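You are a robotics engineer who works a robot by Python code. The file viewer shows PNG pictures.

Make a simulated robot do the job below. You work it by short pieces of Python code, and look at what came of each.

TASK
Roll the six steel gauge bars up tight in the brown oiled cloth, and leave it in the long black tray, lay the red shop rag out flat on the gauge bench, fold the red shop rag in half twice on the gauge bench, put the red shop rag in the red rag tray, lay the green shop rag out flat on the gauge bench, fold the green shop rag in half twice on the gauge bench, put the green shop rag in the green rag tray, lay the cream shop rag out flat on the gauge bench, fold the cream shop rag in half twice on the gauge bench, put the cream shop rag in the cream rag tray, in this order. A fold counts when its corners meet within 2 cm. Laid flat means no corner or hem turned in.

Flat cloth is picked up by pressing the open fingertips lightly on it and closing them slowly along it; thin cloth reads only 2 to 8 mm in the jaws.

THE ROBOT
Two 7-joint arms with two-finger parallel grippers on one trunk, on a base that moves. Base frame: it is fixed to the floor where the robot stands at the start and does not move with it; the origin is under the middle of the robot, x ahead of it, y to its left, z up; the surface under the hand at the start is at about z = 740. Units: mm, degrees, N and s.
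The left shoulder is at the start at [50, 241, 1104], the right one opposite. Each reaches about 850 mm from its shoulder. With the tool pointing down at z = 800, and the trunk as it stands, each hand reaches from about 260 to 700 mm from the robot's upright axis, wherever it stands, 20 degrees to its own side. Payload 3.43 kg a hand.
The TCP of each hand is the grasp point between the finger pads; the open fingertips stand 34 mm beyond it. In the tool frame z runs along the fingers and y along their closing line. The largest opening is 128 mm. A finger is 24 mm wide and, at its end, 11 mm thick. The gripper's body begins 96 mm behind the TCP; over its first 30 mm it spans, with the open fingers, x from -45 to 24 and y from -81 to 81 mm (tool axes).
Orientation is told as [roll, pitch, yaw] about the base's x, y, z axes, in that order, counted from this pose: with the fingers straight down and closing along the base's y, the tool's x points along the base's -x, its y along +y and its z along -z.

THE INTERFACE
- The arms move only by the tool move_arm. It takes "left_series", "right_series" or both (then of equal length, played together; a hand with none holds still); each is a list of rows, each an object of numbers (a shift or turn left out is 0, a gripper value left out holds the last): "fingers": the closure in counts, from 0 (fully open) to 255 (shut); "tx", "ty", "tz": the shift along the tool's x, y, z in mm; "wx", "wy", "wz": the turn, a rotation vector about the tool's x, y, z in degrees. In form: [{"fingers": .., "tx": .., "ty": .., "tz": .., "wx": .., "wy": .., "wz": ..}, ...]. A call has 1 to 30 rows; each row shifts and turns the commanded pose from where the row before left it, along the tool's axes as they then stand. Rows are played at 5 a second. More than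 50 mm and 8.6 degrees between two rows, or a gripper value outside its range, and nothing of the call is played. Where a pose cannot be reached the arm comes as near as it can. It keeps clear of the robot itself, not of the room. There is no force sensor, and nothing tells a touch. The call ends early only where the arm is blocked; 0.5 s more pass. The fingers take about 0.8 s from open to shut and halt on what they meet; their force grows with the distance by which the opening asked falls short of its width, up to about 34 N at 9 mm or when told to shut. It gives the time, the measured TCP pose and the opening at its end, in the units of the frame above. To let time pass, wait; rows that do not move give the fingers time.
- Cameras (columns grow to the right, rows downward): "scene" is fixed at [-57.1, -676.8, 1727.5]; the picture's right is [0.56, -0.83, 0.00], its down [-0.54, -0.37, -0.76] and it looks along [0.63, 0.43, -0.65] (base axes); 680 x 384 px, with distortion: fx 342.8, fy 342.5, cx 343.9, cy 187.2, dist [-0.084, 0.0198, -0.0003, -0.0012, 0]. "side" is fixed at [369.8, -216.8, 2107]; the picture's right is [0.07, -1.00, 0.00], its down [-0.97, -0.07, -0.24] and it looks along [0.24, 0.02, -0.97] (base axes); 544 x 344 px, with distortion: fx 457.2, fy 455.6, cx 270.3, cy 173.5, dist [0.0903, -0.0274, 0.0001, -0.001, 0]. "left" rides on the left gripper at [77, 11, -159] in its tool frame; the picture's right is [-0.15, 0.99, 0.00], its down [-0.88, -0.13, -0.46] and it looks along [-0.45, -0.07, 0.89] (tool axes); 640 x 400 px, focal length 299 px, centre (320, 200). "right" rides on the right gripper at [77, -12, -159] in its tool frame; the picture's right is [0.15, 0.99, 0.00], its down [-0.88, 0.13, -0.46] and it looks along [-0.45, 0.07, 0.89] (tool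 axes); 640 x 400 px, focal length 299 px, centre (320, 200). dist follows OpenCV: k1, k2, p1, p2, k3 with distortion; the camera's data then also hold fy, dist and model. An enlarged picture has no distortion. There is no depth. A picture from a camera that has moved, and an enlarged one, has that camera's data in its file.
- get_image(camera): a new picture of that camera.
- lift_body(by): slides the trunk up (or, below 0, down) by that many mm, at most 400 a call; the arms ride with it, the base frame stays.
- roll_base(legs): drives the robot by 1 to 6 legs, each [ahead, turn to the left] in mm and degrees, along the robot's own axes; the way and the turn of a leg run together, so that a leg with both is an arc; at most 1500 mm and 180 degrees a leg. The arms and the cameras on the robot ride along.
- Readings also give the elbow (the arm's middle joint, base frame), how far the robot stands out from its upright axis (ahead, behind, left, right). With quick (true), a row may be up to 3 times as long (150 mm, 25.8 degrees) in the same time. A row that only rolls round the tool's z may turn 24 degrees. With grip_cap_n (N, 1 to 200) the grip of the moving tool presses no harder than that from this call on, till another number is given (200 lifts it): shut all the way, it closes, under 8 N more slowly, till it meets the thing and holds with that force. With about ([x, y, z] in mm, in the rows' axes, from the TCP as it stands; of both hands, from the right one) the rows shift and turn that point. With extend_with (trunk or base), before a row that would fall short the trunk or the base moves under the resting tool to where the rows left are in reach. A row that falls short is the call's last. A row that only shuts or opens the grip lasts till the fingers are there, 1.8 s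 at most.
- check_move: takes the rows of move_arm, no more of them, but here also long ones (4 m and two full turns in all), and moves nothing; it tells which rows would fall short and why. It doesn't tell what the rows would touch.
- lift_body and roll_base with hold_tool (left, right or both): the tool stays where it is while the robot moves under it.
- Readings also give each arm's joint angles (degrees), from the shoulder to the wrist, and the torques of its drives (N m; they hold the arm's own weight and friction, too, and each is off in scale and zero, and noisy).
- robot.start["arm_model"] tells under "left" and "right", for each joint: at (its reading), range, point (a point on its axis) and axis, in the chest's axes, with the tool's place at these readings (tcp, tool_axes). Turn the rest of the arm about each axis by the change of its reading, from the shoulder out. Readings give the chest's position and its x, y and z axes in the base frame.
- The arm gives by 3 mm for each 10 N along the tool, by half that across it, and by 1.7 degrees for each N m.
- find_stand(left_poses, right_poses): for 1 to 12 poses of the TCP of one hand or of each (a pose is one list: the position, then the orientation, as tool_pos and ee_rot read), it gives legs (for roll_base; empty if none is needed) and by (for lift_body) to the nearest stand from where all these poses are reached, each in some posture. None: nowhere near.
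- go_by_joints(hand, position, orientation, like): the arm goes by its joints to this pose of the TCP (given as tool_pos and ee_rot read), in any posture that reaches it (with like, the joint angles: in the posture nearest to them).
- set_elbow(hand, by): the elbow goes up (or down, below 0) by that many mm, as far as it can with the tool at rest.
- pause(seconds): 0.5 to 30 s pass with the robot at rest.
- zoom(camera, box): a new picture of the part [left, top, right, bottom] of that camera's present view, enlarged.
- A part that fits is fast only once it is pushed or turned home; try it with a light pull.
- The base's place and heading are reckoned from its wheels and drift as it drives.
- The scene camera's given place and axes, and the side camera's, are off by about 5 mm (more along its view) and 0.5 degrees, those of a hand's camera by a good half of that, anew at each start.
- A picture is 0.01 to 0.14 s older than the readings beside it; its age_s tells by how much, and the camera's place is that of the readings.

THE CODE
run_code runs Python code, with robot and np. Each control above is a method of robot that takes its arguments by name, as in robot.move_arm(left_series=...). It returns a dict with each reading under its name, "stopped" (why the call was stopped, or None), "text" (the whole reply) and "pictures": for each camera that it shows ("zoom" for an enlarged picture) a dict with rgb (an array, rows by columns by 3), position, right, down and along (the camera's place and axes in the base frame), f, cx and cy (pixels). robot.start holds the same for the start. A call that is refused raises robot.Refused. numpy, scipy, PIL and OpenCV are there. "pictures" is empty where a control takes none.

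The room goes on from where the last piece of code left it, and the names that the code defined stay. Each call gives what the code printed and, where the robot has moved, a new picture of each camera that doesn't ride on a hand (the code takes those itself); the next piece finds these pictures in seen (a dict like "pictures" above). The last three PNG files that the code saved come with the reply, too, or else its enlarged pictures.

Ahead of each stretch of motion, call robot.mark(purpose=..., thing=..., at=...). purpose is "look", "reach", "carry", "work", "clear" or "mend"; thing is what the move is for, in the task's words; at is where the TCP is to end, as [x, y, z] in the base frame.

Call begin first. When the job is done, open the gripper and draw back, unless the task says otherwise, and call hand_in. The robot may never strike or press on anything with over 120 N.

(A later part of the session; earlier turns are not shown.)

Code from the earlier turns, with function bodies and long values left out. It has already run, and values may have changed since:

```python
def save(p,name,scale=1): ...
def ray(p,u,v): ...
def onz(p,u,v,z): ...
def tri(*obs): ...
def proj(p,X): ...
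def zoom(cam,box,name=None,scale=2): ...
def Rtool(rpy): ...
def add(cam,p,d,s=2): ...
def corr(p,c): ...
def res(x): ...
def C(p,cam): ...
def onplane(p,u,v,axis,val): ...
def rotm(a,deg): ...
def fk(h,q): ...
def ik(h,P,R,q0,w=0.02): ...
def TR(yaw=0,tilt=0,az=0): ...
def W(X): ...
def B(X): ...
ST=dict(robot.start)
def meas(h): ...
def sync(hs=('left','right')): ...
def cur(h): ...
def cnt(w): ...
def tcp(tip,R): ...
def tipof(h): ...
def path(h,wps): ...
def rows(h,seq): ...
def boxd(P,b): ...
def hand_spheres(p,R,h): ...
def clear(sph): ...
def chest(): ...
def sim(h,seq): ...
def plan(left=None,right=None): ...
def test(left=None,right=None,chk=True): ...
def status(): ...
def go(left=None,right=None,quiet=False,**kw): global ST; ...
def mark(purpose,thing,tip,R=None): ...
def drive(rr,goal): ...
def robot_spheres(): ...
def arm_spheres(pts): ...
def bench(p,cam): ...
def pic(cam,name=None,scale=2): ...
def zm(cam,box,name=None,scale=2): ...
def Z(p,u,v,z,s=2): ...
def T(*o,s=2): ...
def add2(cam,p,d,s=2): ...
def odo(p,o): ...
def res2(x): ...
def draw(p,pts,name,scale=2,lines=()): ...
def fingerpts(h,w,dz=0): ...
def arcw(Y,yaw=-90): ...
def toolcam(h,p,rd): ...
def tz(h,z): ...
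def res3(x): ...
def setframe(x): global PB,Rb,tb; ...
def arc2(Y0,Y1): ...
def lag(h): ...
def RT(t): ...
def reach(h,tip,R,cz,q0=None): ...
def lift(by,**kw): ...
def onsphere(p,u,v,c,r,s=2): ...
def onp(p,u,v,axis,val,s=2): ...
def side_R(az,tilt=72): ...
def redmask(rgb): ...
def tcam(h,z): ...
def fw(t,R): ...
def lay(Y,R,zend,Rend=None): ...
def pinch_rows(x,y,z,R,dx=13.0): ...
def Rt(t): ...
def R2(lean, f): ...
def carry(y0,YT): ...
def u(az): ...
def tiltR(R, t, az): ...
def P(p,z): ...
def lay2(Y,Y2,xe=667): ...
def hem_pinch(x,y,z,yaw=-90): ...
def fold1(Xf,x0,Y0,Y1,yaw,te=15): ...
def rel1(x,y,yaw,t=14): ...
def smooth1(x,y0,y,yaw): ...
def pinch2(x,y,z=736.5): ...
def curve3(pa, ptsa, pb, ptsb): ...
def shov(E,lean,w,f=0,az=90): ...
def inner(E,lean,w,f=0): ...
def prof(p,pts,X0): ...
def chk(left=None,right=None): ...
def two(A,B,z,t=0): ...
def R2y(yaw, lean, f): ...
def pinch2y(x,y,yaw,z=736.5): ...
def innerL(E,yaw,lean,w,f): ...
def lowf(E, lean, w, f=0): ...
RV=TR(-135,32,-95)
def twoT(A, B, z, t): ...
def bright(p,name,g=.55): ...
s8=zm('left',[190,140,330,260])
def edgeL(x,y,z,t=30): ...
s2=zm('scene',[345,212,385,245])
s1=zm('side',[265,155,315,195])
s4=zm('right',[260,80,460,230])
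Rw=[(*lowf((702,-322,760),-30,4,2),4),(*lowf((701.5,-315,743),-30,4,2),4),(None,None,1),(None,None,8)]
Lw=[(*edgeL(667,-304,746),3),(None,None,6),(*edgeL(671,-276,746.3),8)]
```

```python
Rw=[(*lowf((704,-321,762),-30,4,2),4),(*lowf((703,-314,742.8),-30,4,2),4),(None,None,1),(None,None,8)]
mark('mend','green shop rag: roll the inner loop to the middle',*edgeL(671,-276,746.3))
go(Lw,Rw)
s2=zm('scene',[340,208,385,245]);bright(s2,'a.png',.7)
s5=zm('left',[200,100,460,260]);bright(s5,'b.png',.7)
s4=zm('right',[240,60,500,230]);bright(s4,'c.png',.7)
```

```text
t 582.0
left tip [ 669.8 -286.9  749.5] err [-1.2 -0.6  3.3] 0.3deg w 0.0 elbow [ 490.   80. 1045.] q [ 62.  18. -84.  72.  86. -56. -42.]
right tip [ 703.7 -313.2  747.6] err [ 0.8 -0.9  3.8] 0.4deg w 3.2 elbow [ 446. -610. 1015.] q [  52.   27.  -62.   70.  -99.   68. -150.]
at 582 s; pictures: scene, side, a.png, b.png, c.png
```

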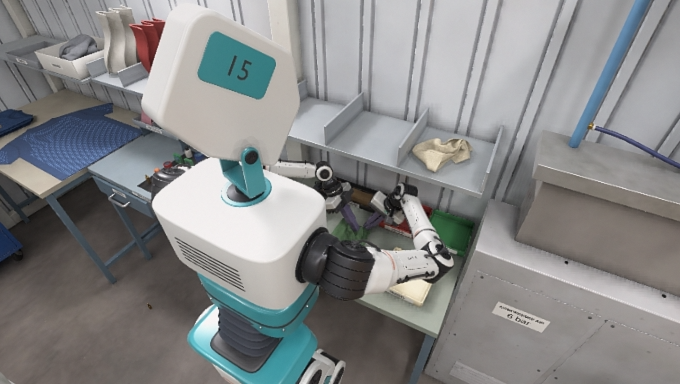

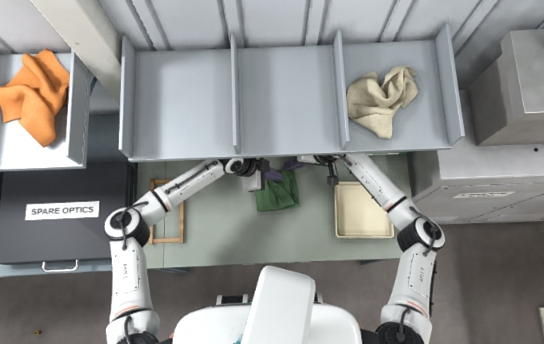

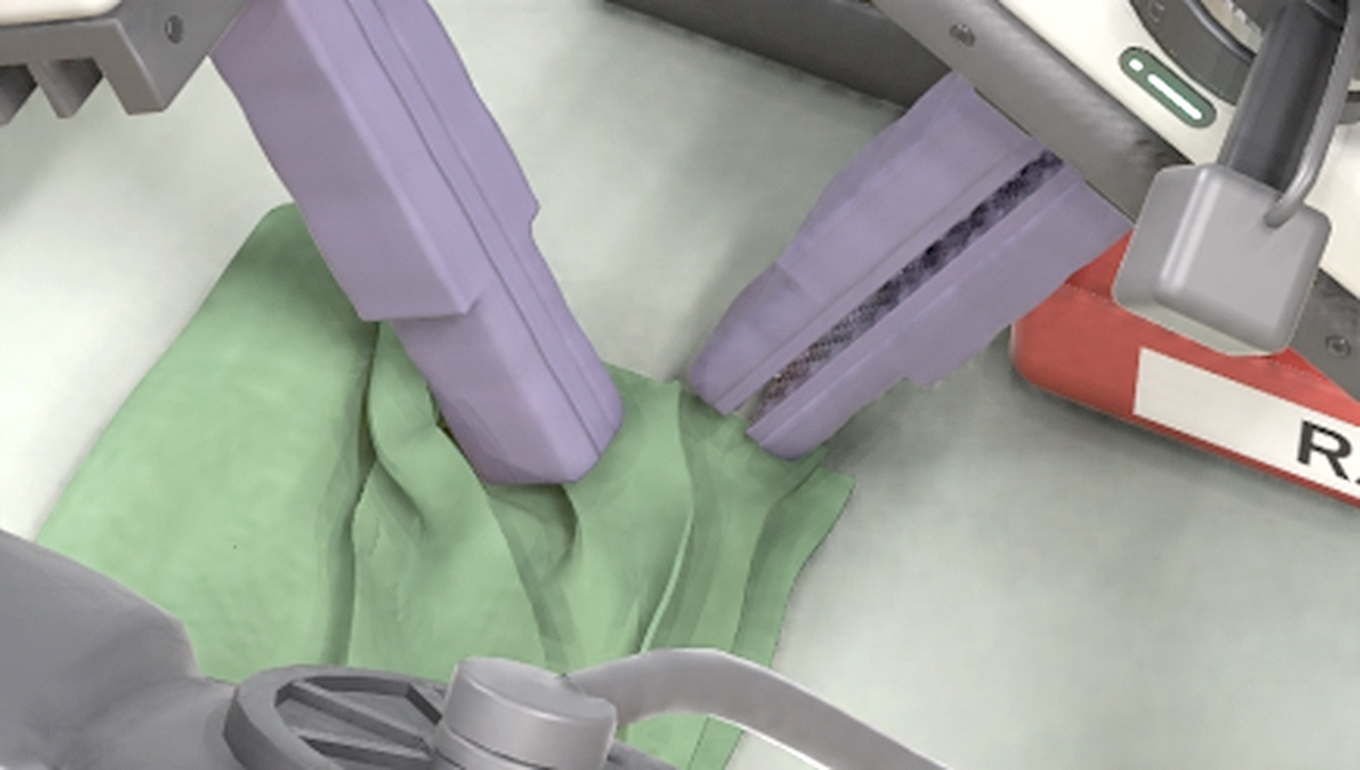

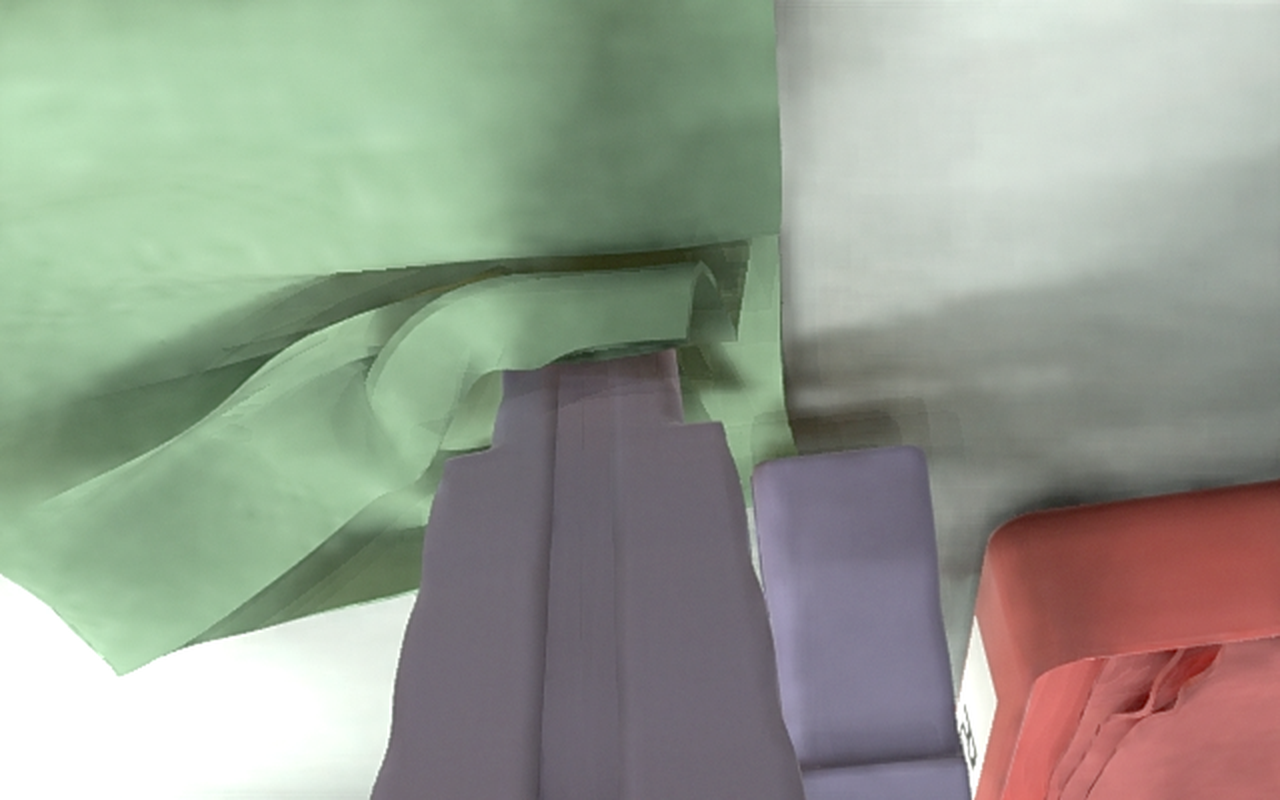

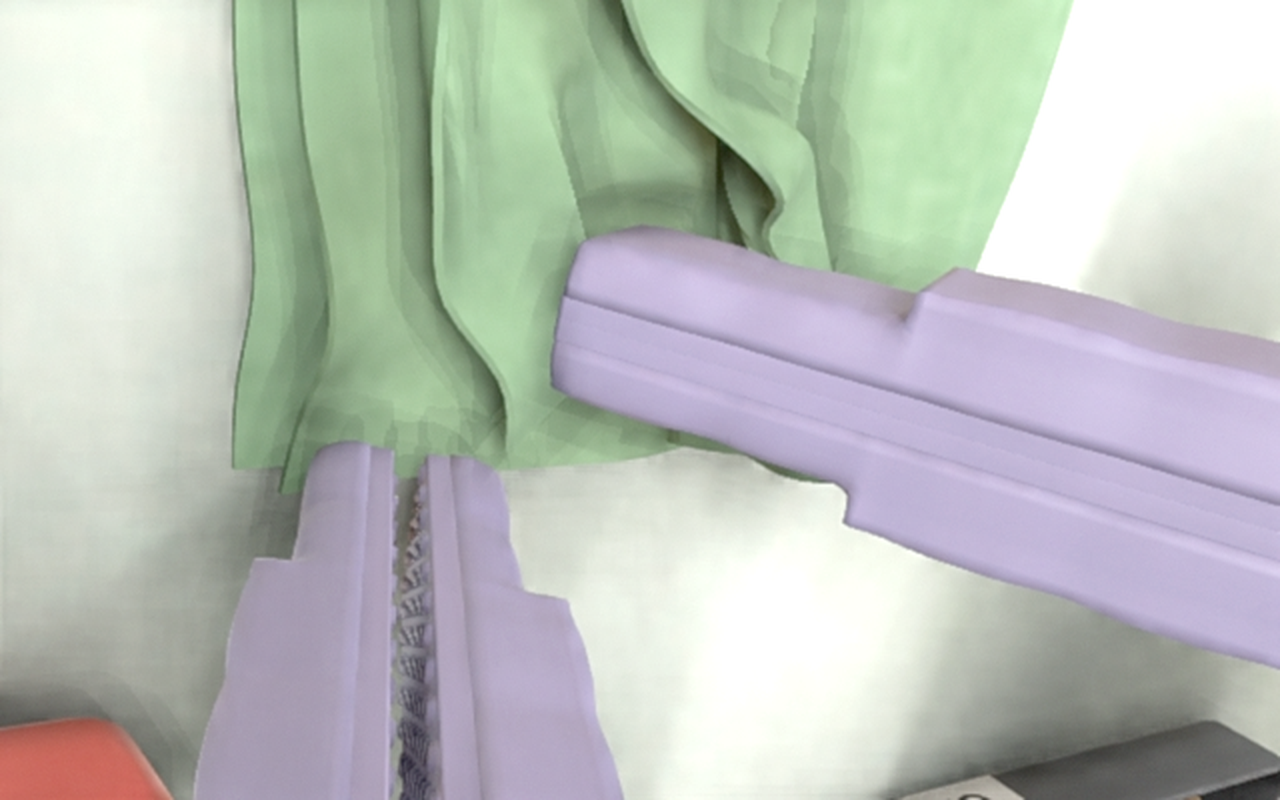

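```python
Lw=[(*edgeL(674,-268,746.3),3),(None,None,1),(*edgeL(677,-273,760),2),(*edgeL(682,-280,788),2),((742,-258,786),RV,7,40)]
test(Lw,None)
mark('mend','green shop rag: roll the inner loop to the middle',(742,-258,786),RV)
go(Lw,None)
s2=zm('scene',[340,208,385,245]);bright(s2,'a.png',.7)
s8=zm('left',[200,135,380,250]);bright(s8,'b.png',.7)
s4=zm('right',[240,60,500,230]);bright(s4,'c.png',.7)
s1=zm('side',[245,150,325,220])
```

```text
sim left ik err 0.0 clearance (16, 'shelf', 24, 14) q end [  67.   12.  -76.   48.   97.  -67. -107.] j4 48.0 73.0 |j6| 67.0 |j7| 107.0
  left 15 rows, max step 17.0 mm 6.3 deg
  hand-hand gap (61, 0)
   every row is in reach
t 585.4
left tip [ 741.7 -257.   786.5] err [-0.2  0.8  0.6] 0.4deg w 40.2 elbow [ 503.   44. 1066.] q [  67.   12.  -76.   49.   96.  -67. -107.]
right tip [ 703.6 -313.2  747.6] err [ 0.8 -0.9  3.8] 0.4deg w 3.0 elbow [ 446. -610. 1015.] q [  52.   27.  -62.   70.  -99.   68. -150.]
at 585 s; pictures: scene, side, a.png, b.png, c.png
```

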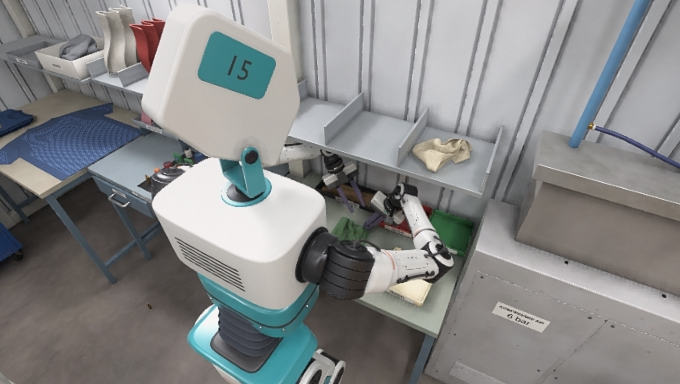

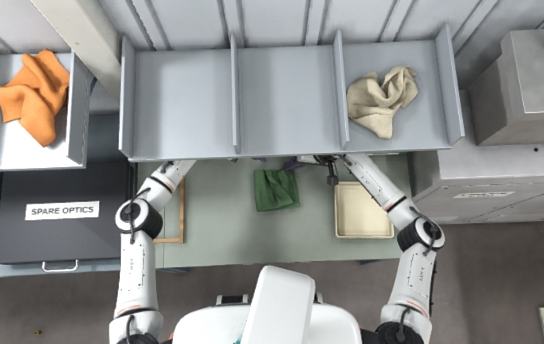

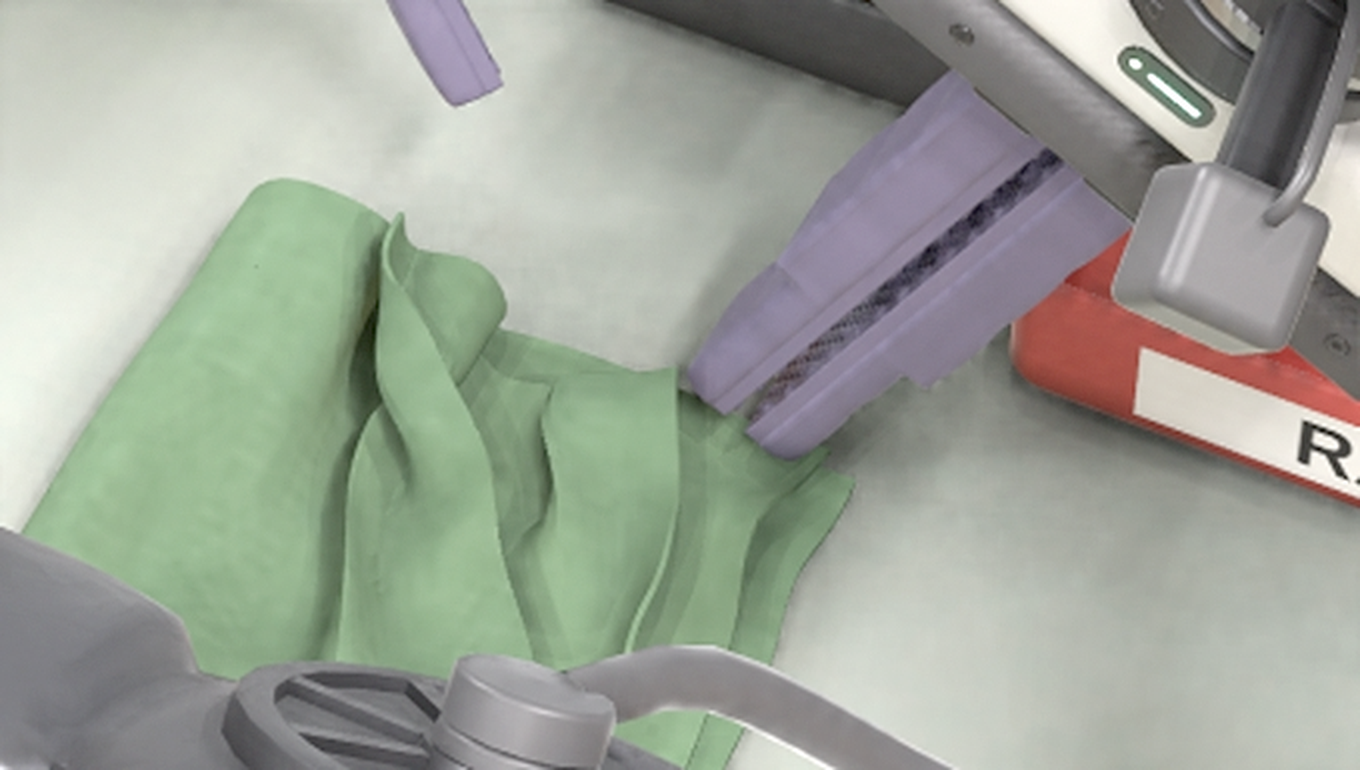

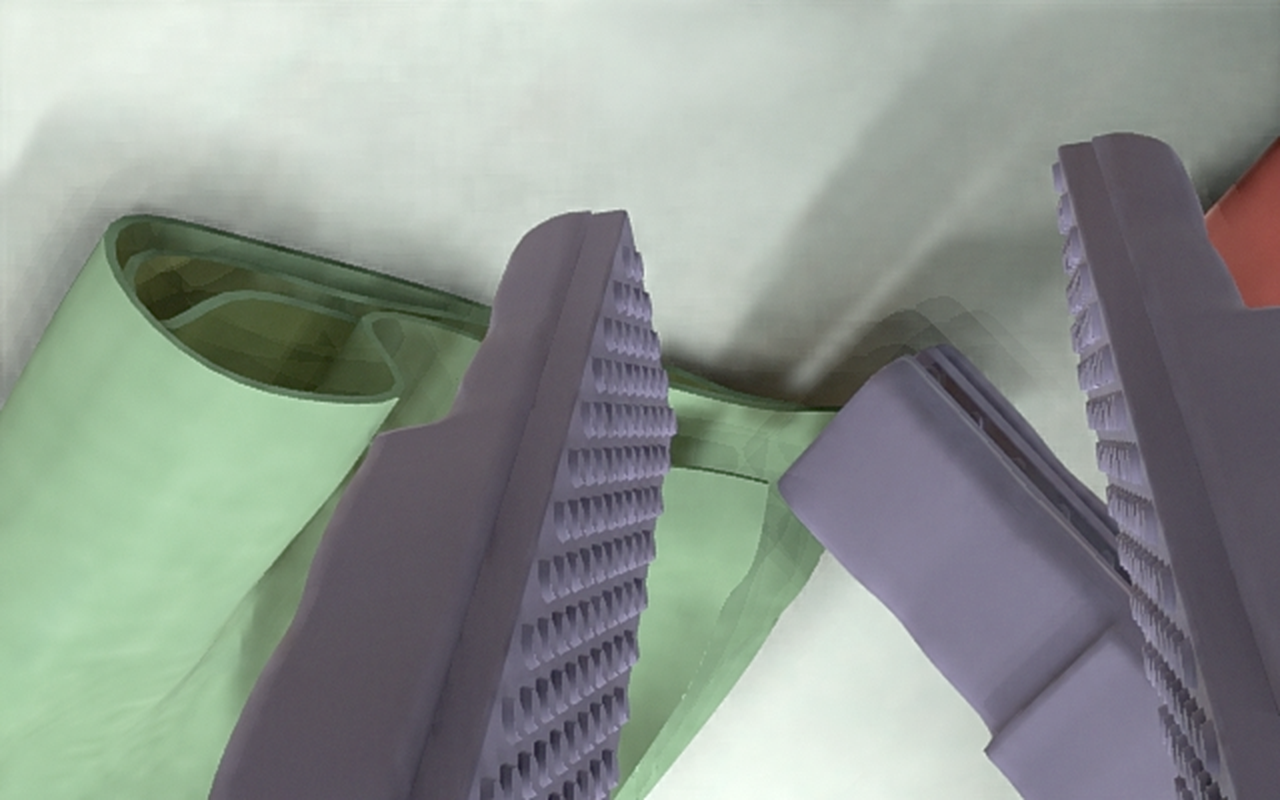

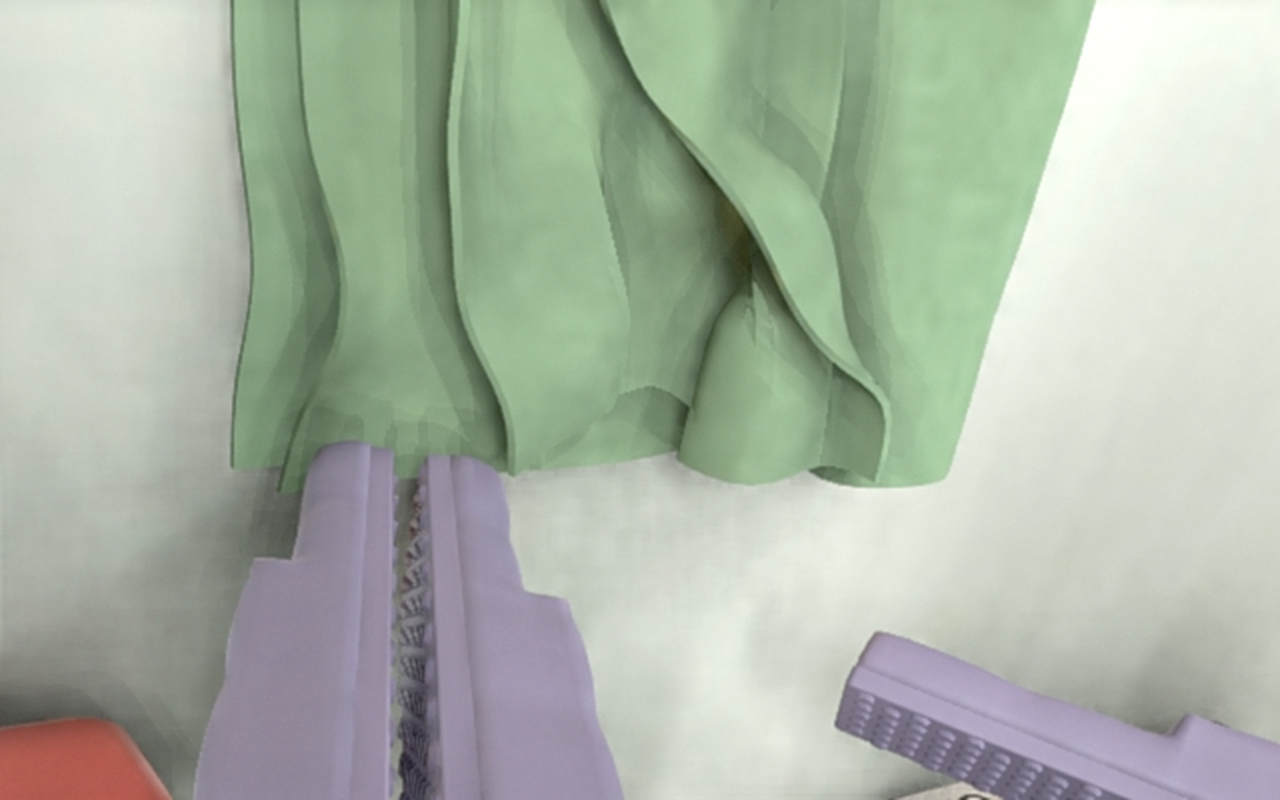

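```python
s1=zm('side',[258,158,308,198]);bright(s1,'a.png',.7)
print('c3',T((s2,678,369),(s4,515,473)),'c4',T((s2,401,213),(s4,880,480)))
print('inner apex',onp(s8,128,268,0,696),'outer',onp(s8,105,235,0,698))
s9=pic('right');bright(s9,'b.png',.8)
```

```text
c3 (array([ 692.2, -302.6,  759.4]), array([0.8, 0.8])) c4 (array([ 690.1, -246. ,  774.9]), array([0.7, 0.7]))
inner apex [ 696.  -207.8  756. ] outer [ 698.  -204.7  754.4]
at 585 s; pictures: a.png, b.png
```

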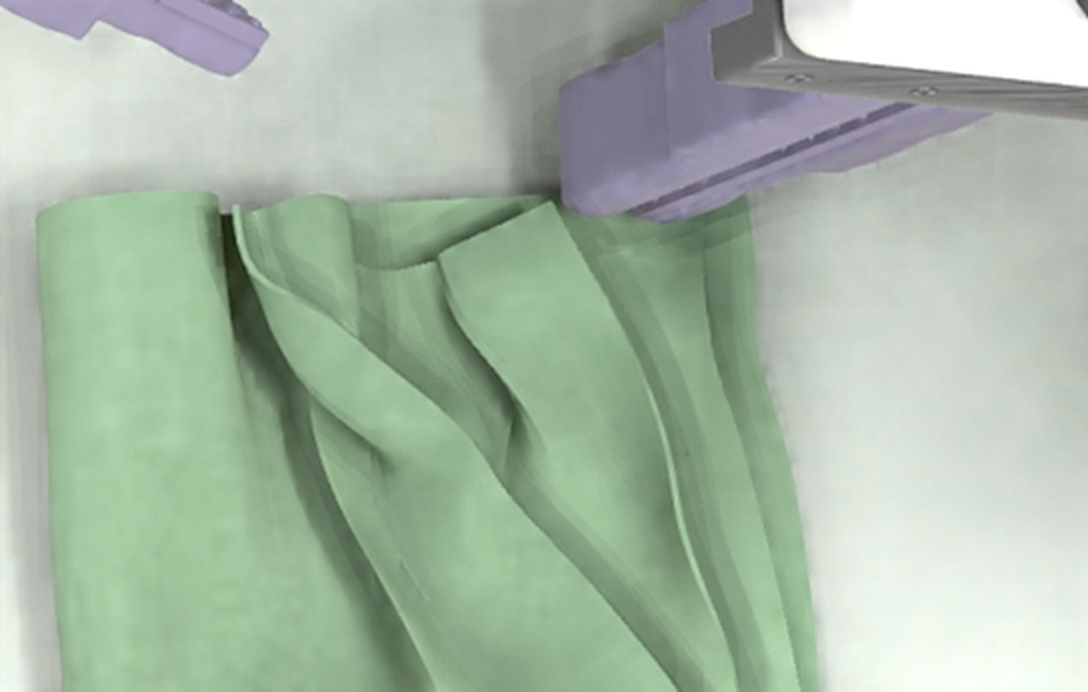

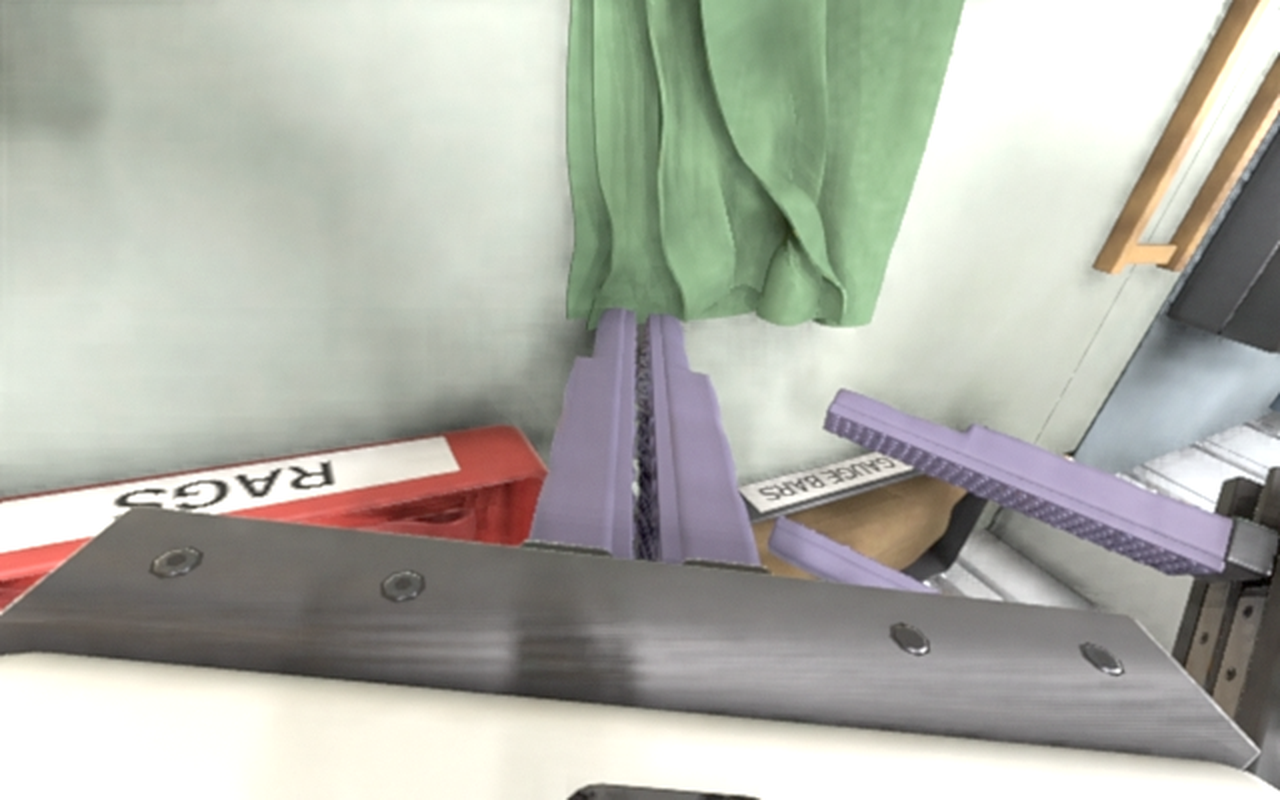

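```python
Rw=[(*lowf((702,-317,768),-27,8,2),3,8),(*inner((682,-283,772),-8,13,1),4,13),(*inner((680,-282,756),-1,13,1),2),(*inner((680,-282,741),0,13,1),3),(None,None,1,18),(*inner((683,-283,741),-1,43,1),5,[23,28,33,38,43]),(*inner((688,-288,741),-1,43,1),3)]
test(None,Rw)
mark('mend','green shop rag: pull the third layer flat',*inner((688,-288,741),-1,43,1))
go(None,Rw)
s2=zm('scene',[340,208,385,245]);bright(s2,'a.png',.7)
s8=zm('left',[200,135,380,250]);bright(s8,'b.png',.7)
s4=zm('right',[220,60,480,230]);bright(s4,'c.png',.7)
```

```text
sim right ik err 0.0 clearance (21, 'shelf', 27, 6) q end [  62.   14.  -77.   69. -118.   84. -128.] j4 68.0 76.0 |j6| 86.0 |j7| 149.0
  right 21 rows, max step 12.7 mm 4.8 deg
  hand-hand gap (32, 7)
   every row is in reach
t 590.2
left tip [ 741.9 -256.5  786.1] err [-0.1  1.3  0.2] 0.3deg w 40.2 elbow [ 505.   46. 1062.] q [  67.   12.  -76.   50.   96.  -67. -106.]
right tip [ 686.1 -306.6  742.3] err [-1.8  2.9  1.6] 0.2deg w 43.1 elbow [ 486. -540. 1041.] q [  62.   14.  -76.   70. -118.   85. -127.]
at 590 s; pictures: scene, side, a.png, b.png, c.png
```

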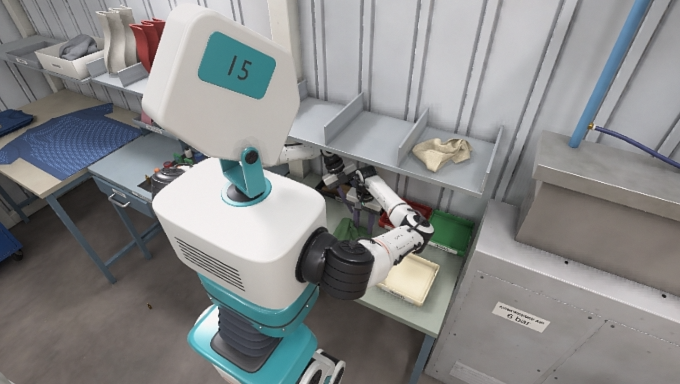

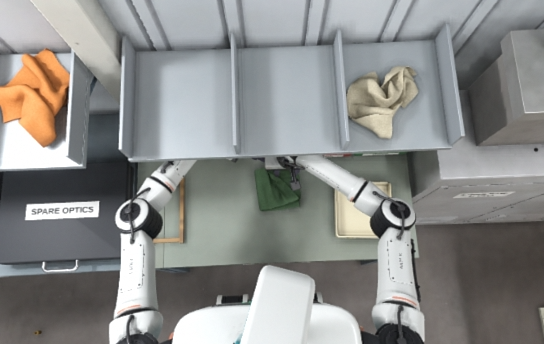

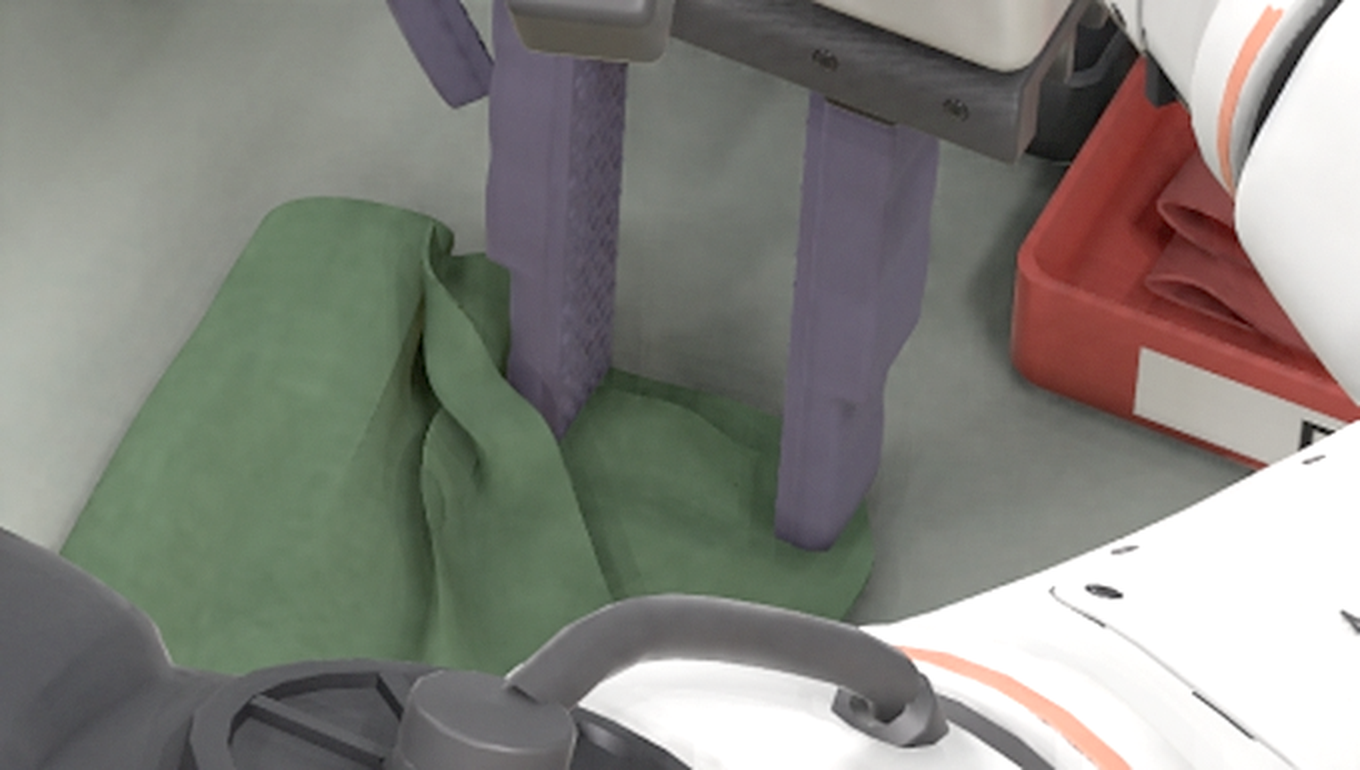

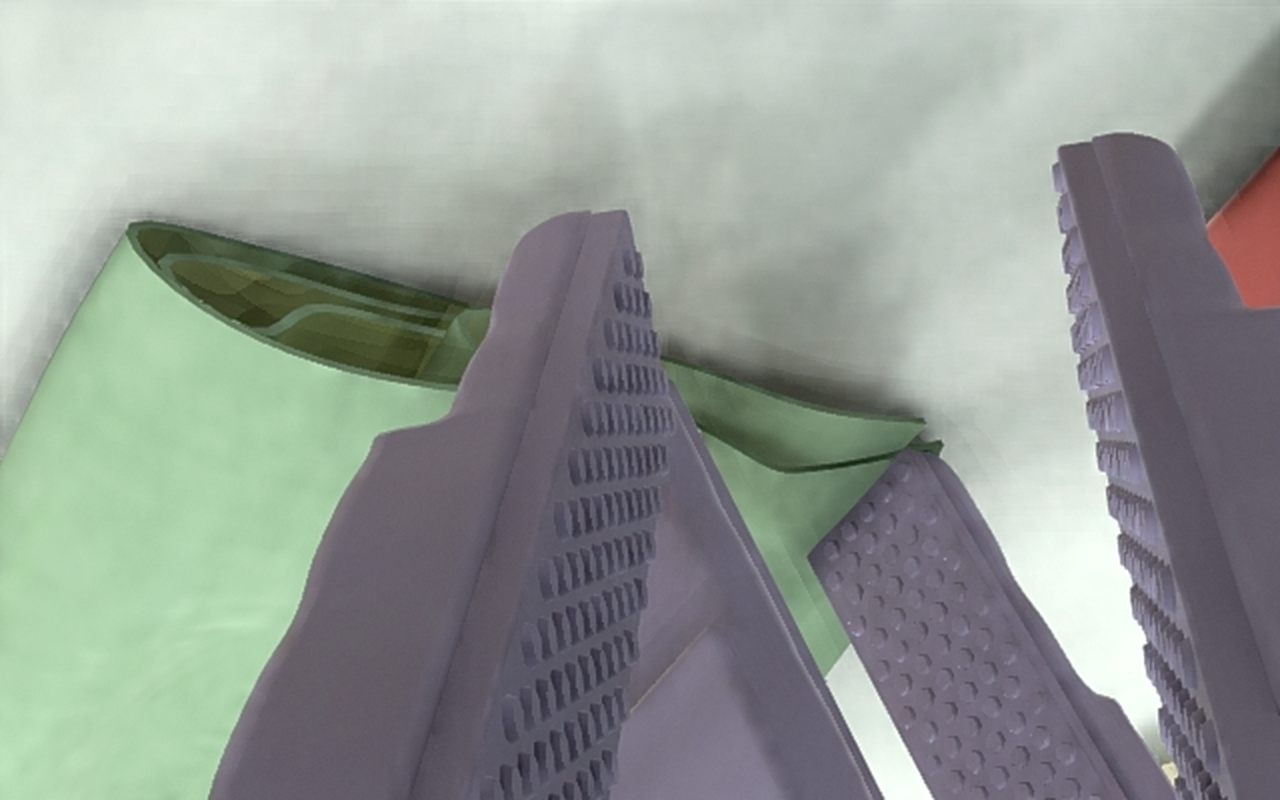

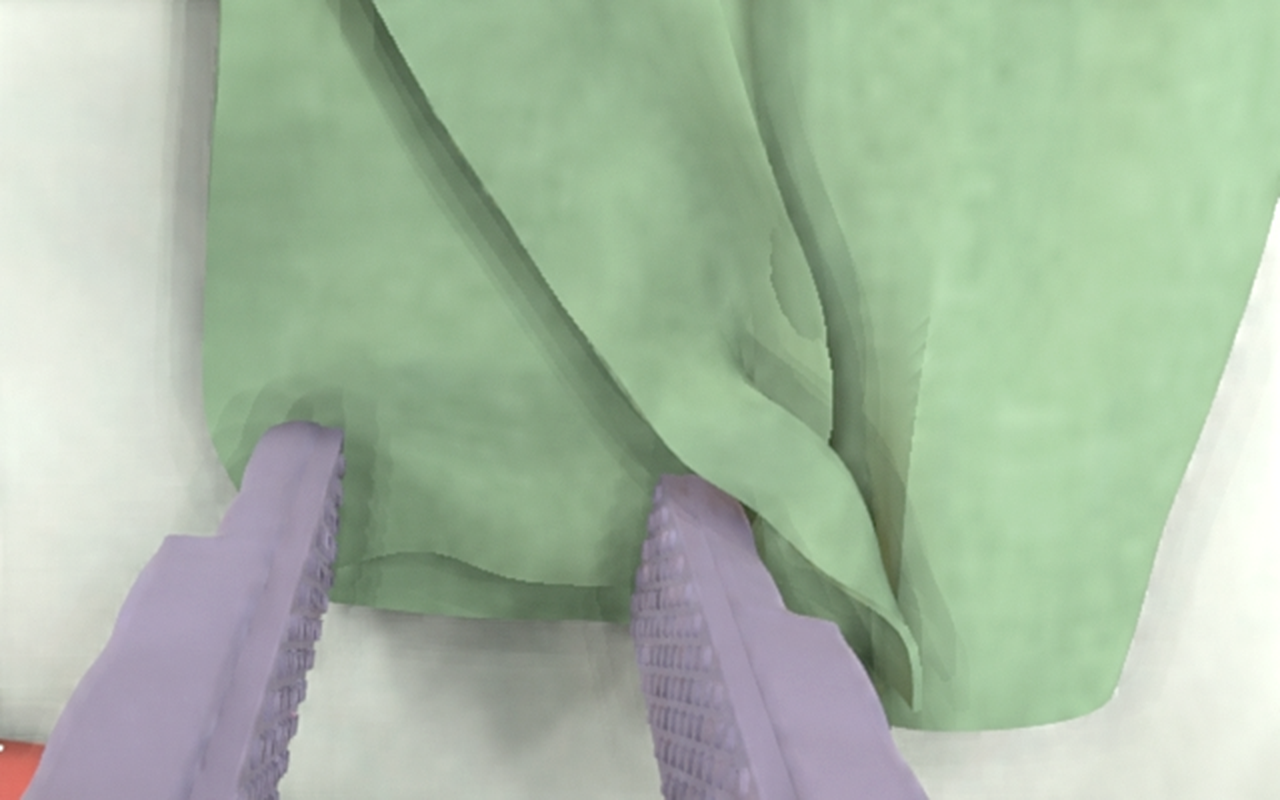

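```python
Rw=[(*inner((688,-289,765),-3,43,1),3),(*inner((687,-280,795),-14,24,3),3,24)]
test(None,Rw,chk=False)
mark('mend','green shop rag: draw the top corner back over',*inner((687,-280,795),-14,24,3))
go(None,Rw)
s2=zm('scene',[340,208,385,245]);bright(s2,'a.png',.7)
s1=zm('side',[245,150,325,220]);bright(s1,'b.png',.7)
s4=zm('right',[240,120,440,260]);bright(s4,'c.png',.7)
s8=zm('left',[200,135,380,250])
```

```text
sim right ik err 0.0 clearance (9, 'shelf', 28, 5) q end [  61.   22.  -69.   81. -112.   81. -129.] j4 70.0 81.0 |j6| 86.0 |j7| 129.0
  right 6 rows, max step 12.6 mm 3.7 deg
  hand-hand gap (40, 4)
t 591.8
left tip [ 742.3 -256.6  786. ] err [0.3 1.3 0.1] 0.3deg w 40.2 elbow [ 505.   46. 1062.] q [  67.   12.  -76.   50.   96.  -67. -106.]
right tip [ 686.1 -290.1  791.5] err [-1.1  1.6 -0.6] 0.2deg w 24.4 elbow [ 479. -584. 1045.] q [  61.   22.  -70.   81. -112.   81. -128.]
at 592 s; pictures: scene, side, a.png, b.png, c.png
```

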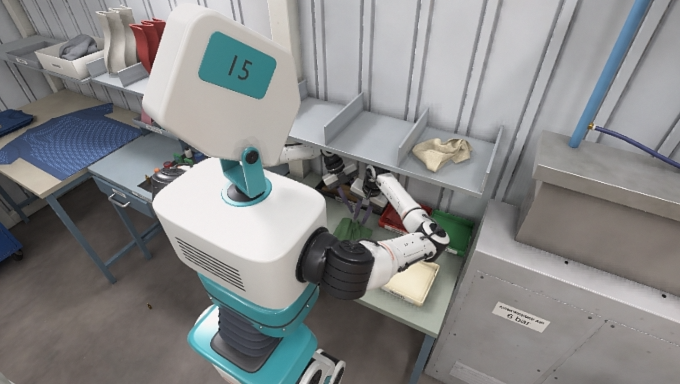

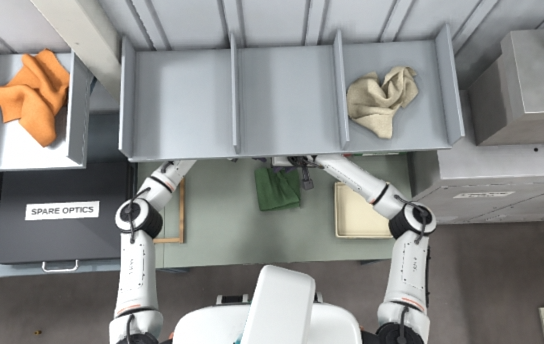

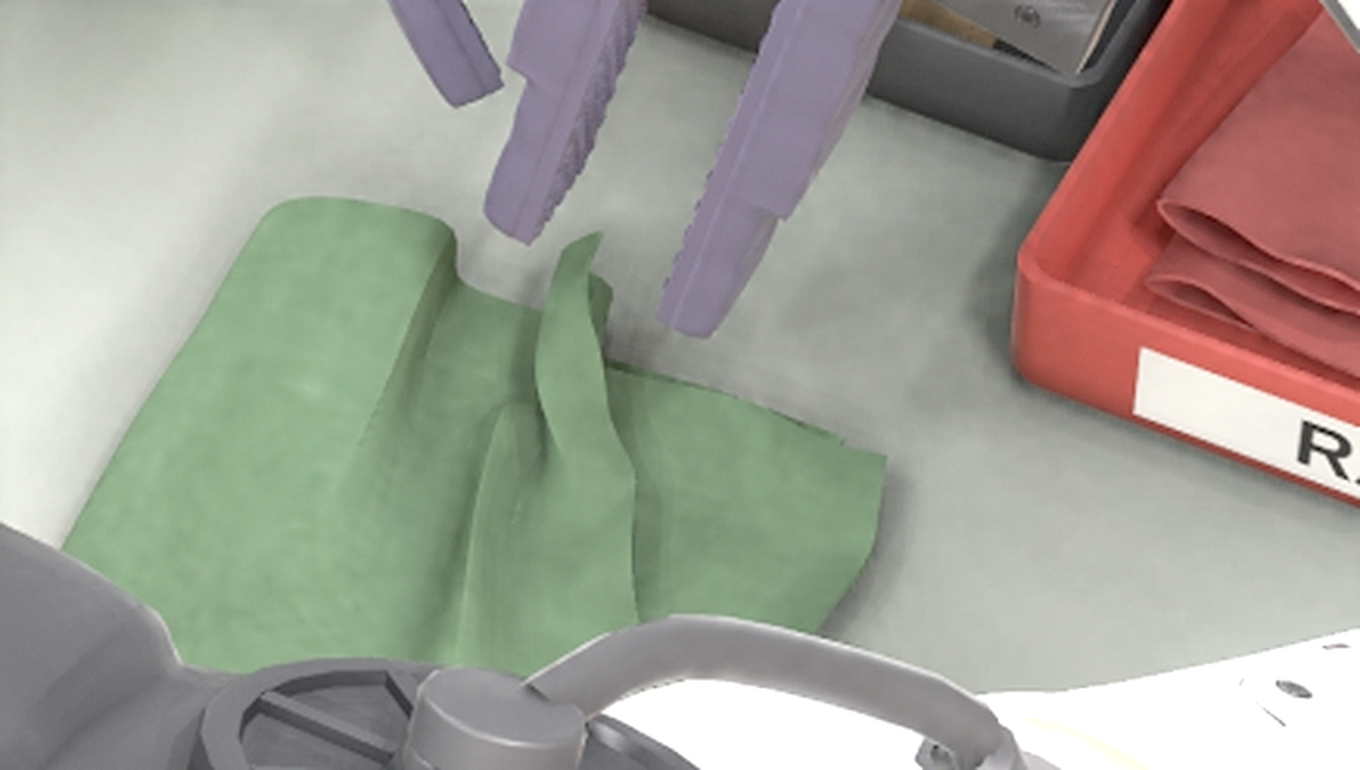

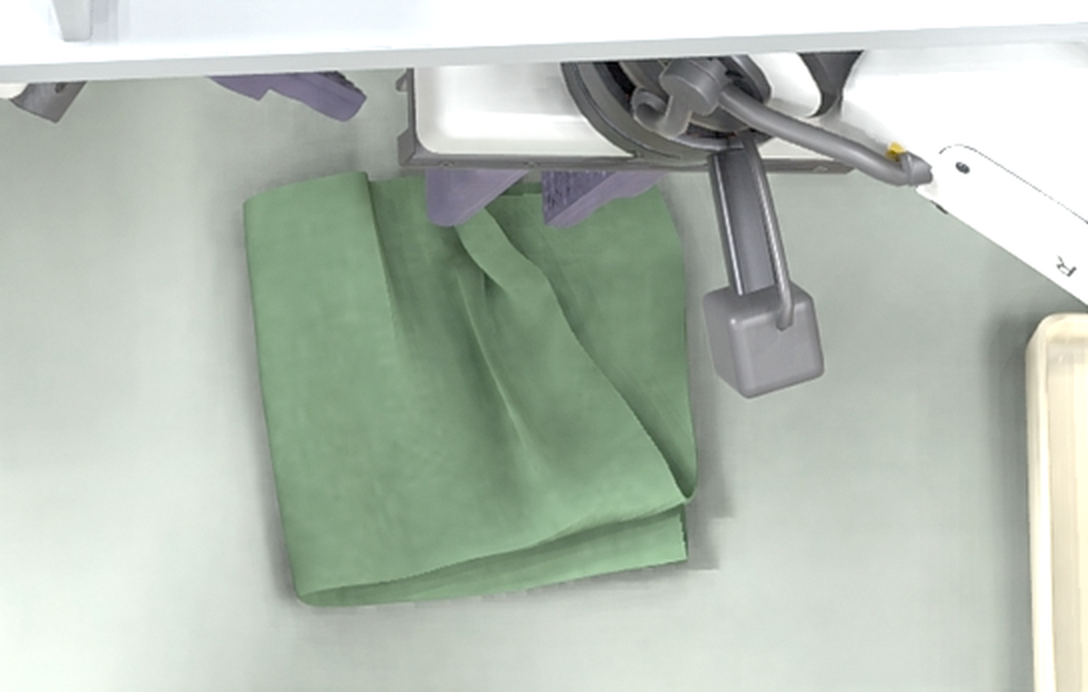

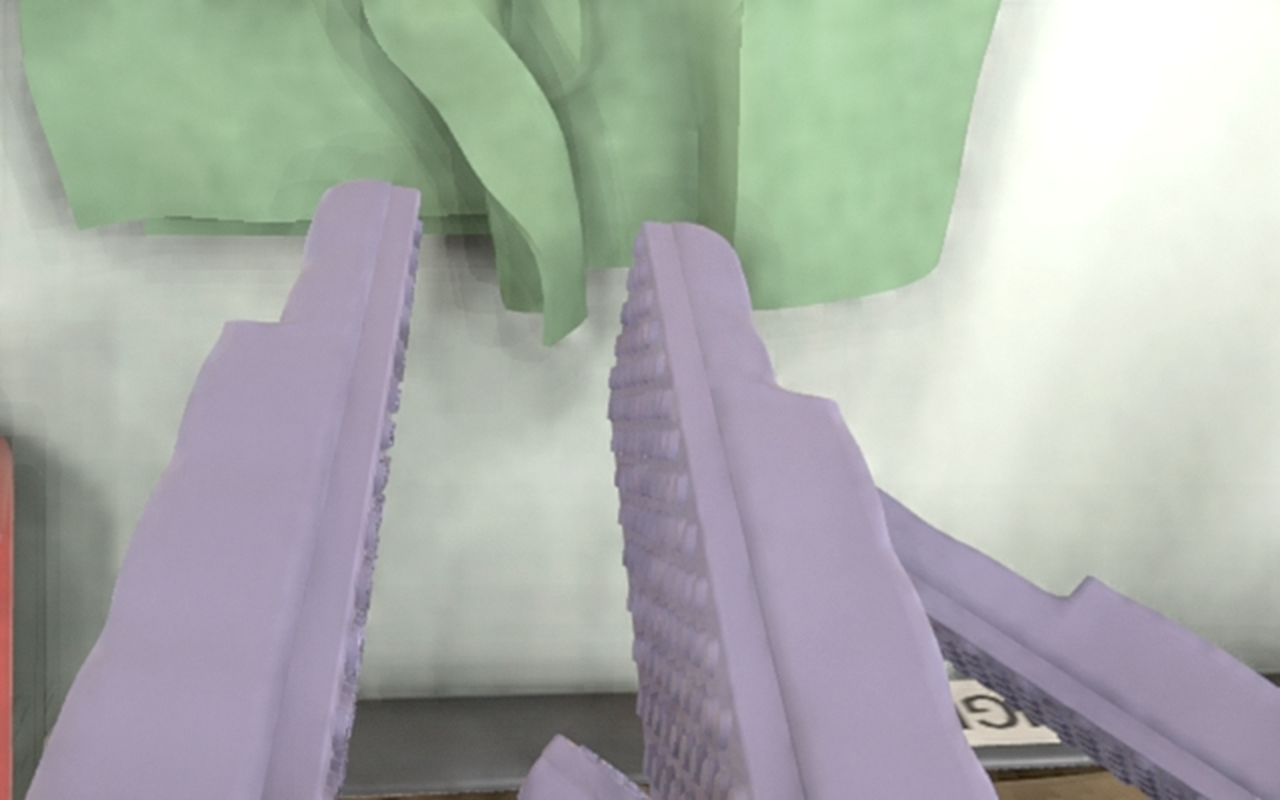

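```python
c4=T((s2,601,232),(s4,546,344));print('c4',c4,'ridge',T((s2,568,250),(s4,586,318)),'c3',T((s2,886,457),(s4,79,227)),'c2',T((s2,844,441),(s4,144,233)),'hem',T((s2,632,480),(s1,543,272)))
```

```text
c4 (array([ 701.4, -281.6,  776.2]), array([0.3, 0.3])) ridge (array([ 700.9, -274.6,  768.7]), array([0.8, 0.8])) c3 (array([ 701.9, -341.3,  744.7]), array([0.2, 0.2])) c2 (array([ 702.8, -332.4,  743.6]), array([0.2, 0.2])) hem (array([ 670.3, -304.8,  750.5]), array([0.4, 0.4]))
at 592 s; pictures: none, as the robot has not moved
```

```python
Rw=[((694,-286,785),R2(-27,1),3,20),((694,-276.5,766),R2(-28,1),3),(None,None,4,[14,7,0,0])]
test(None,Rw,chk=False)
mark('mend','green shop rag: draw the top corner back over',(692,-328,755),R2(-38,1))
go(None,Rw)
print(ST['text'][:0])
if ST['right_opening'] if 'right_opening' in ST else True: pass
s2=zm('scene',[340,208,385,245]);bright(s2,'a.png',.7)
s4=zm('right',[240,90,440,230]);bright(s4,'c.png',.7)
```

```text
sim right ik err 0.0 clearance (16, 'shelf', 27, 0) q end [  54.   24.  -64.   74. -103.   71. -142.] j4 74.0 80.0 |j6| 78.0 |j7| 142.0
  right 10 rows, max step 9.3 mm 4.4 deg
  hand-hand gap (51, 0)
t 594.6
left tip [ 742.3 -256.7  786. ] err [0.3 1.2 0.1] 0.3deg w 40.2 elbow [ 505.   46. 1062.] q [  67.   12.  -76.   50.   96.  -67. -106.]
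right tip [ 693.4 -276.4  764.7] err [-0.7  0.3 -1.2] 0.4deg w 1.5 elbow [ 458. -592. 1017.] q [  54.   24.  -64.   74. -103.   70. -141.]
at 595 s; pictures: scene, side, a.png, c.png
```

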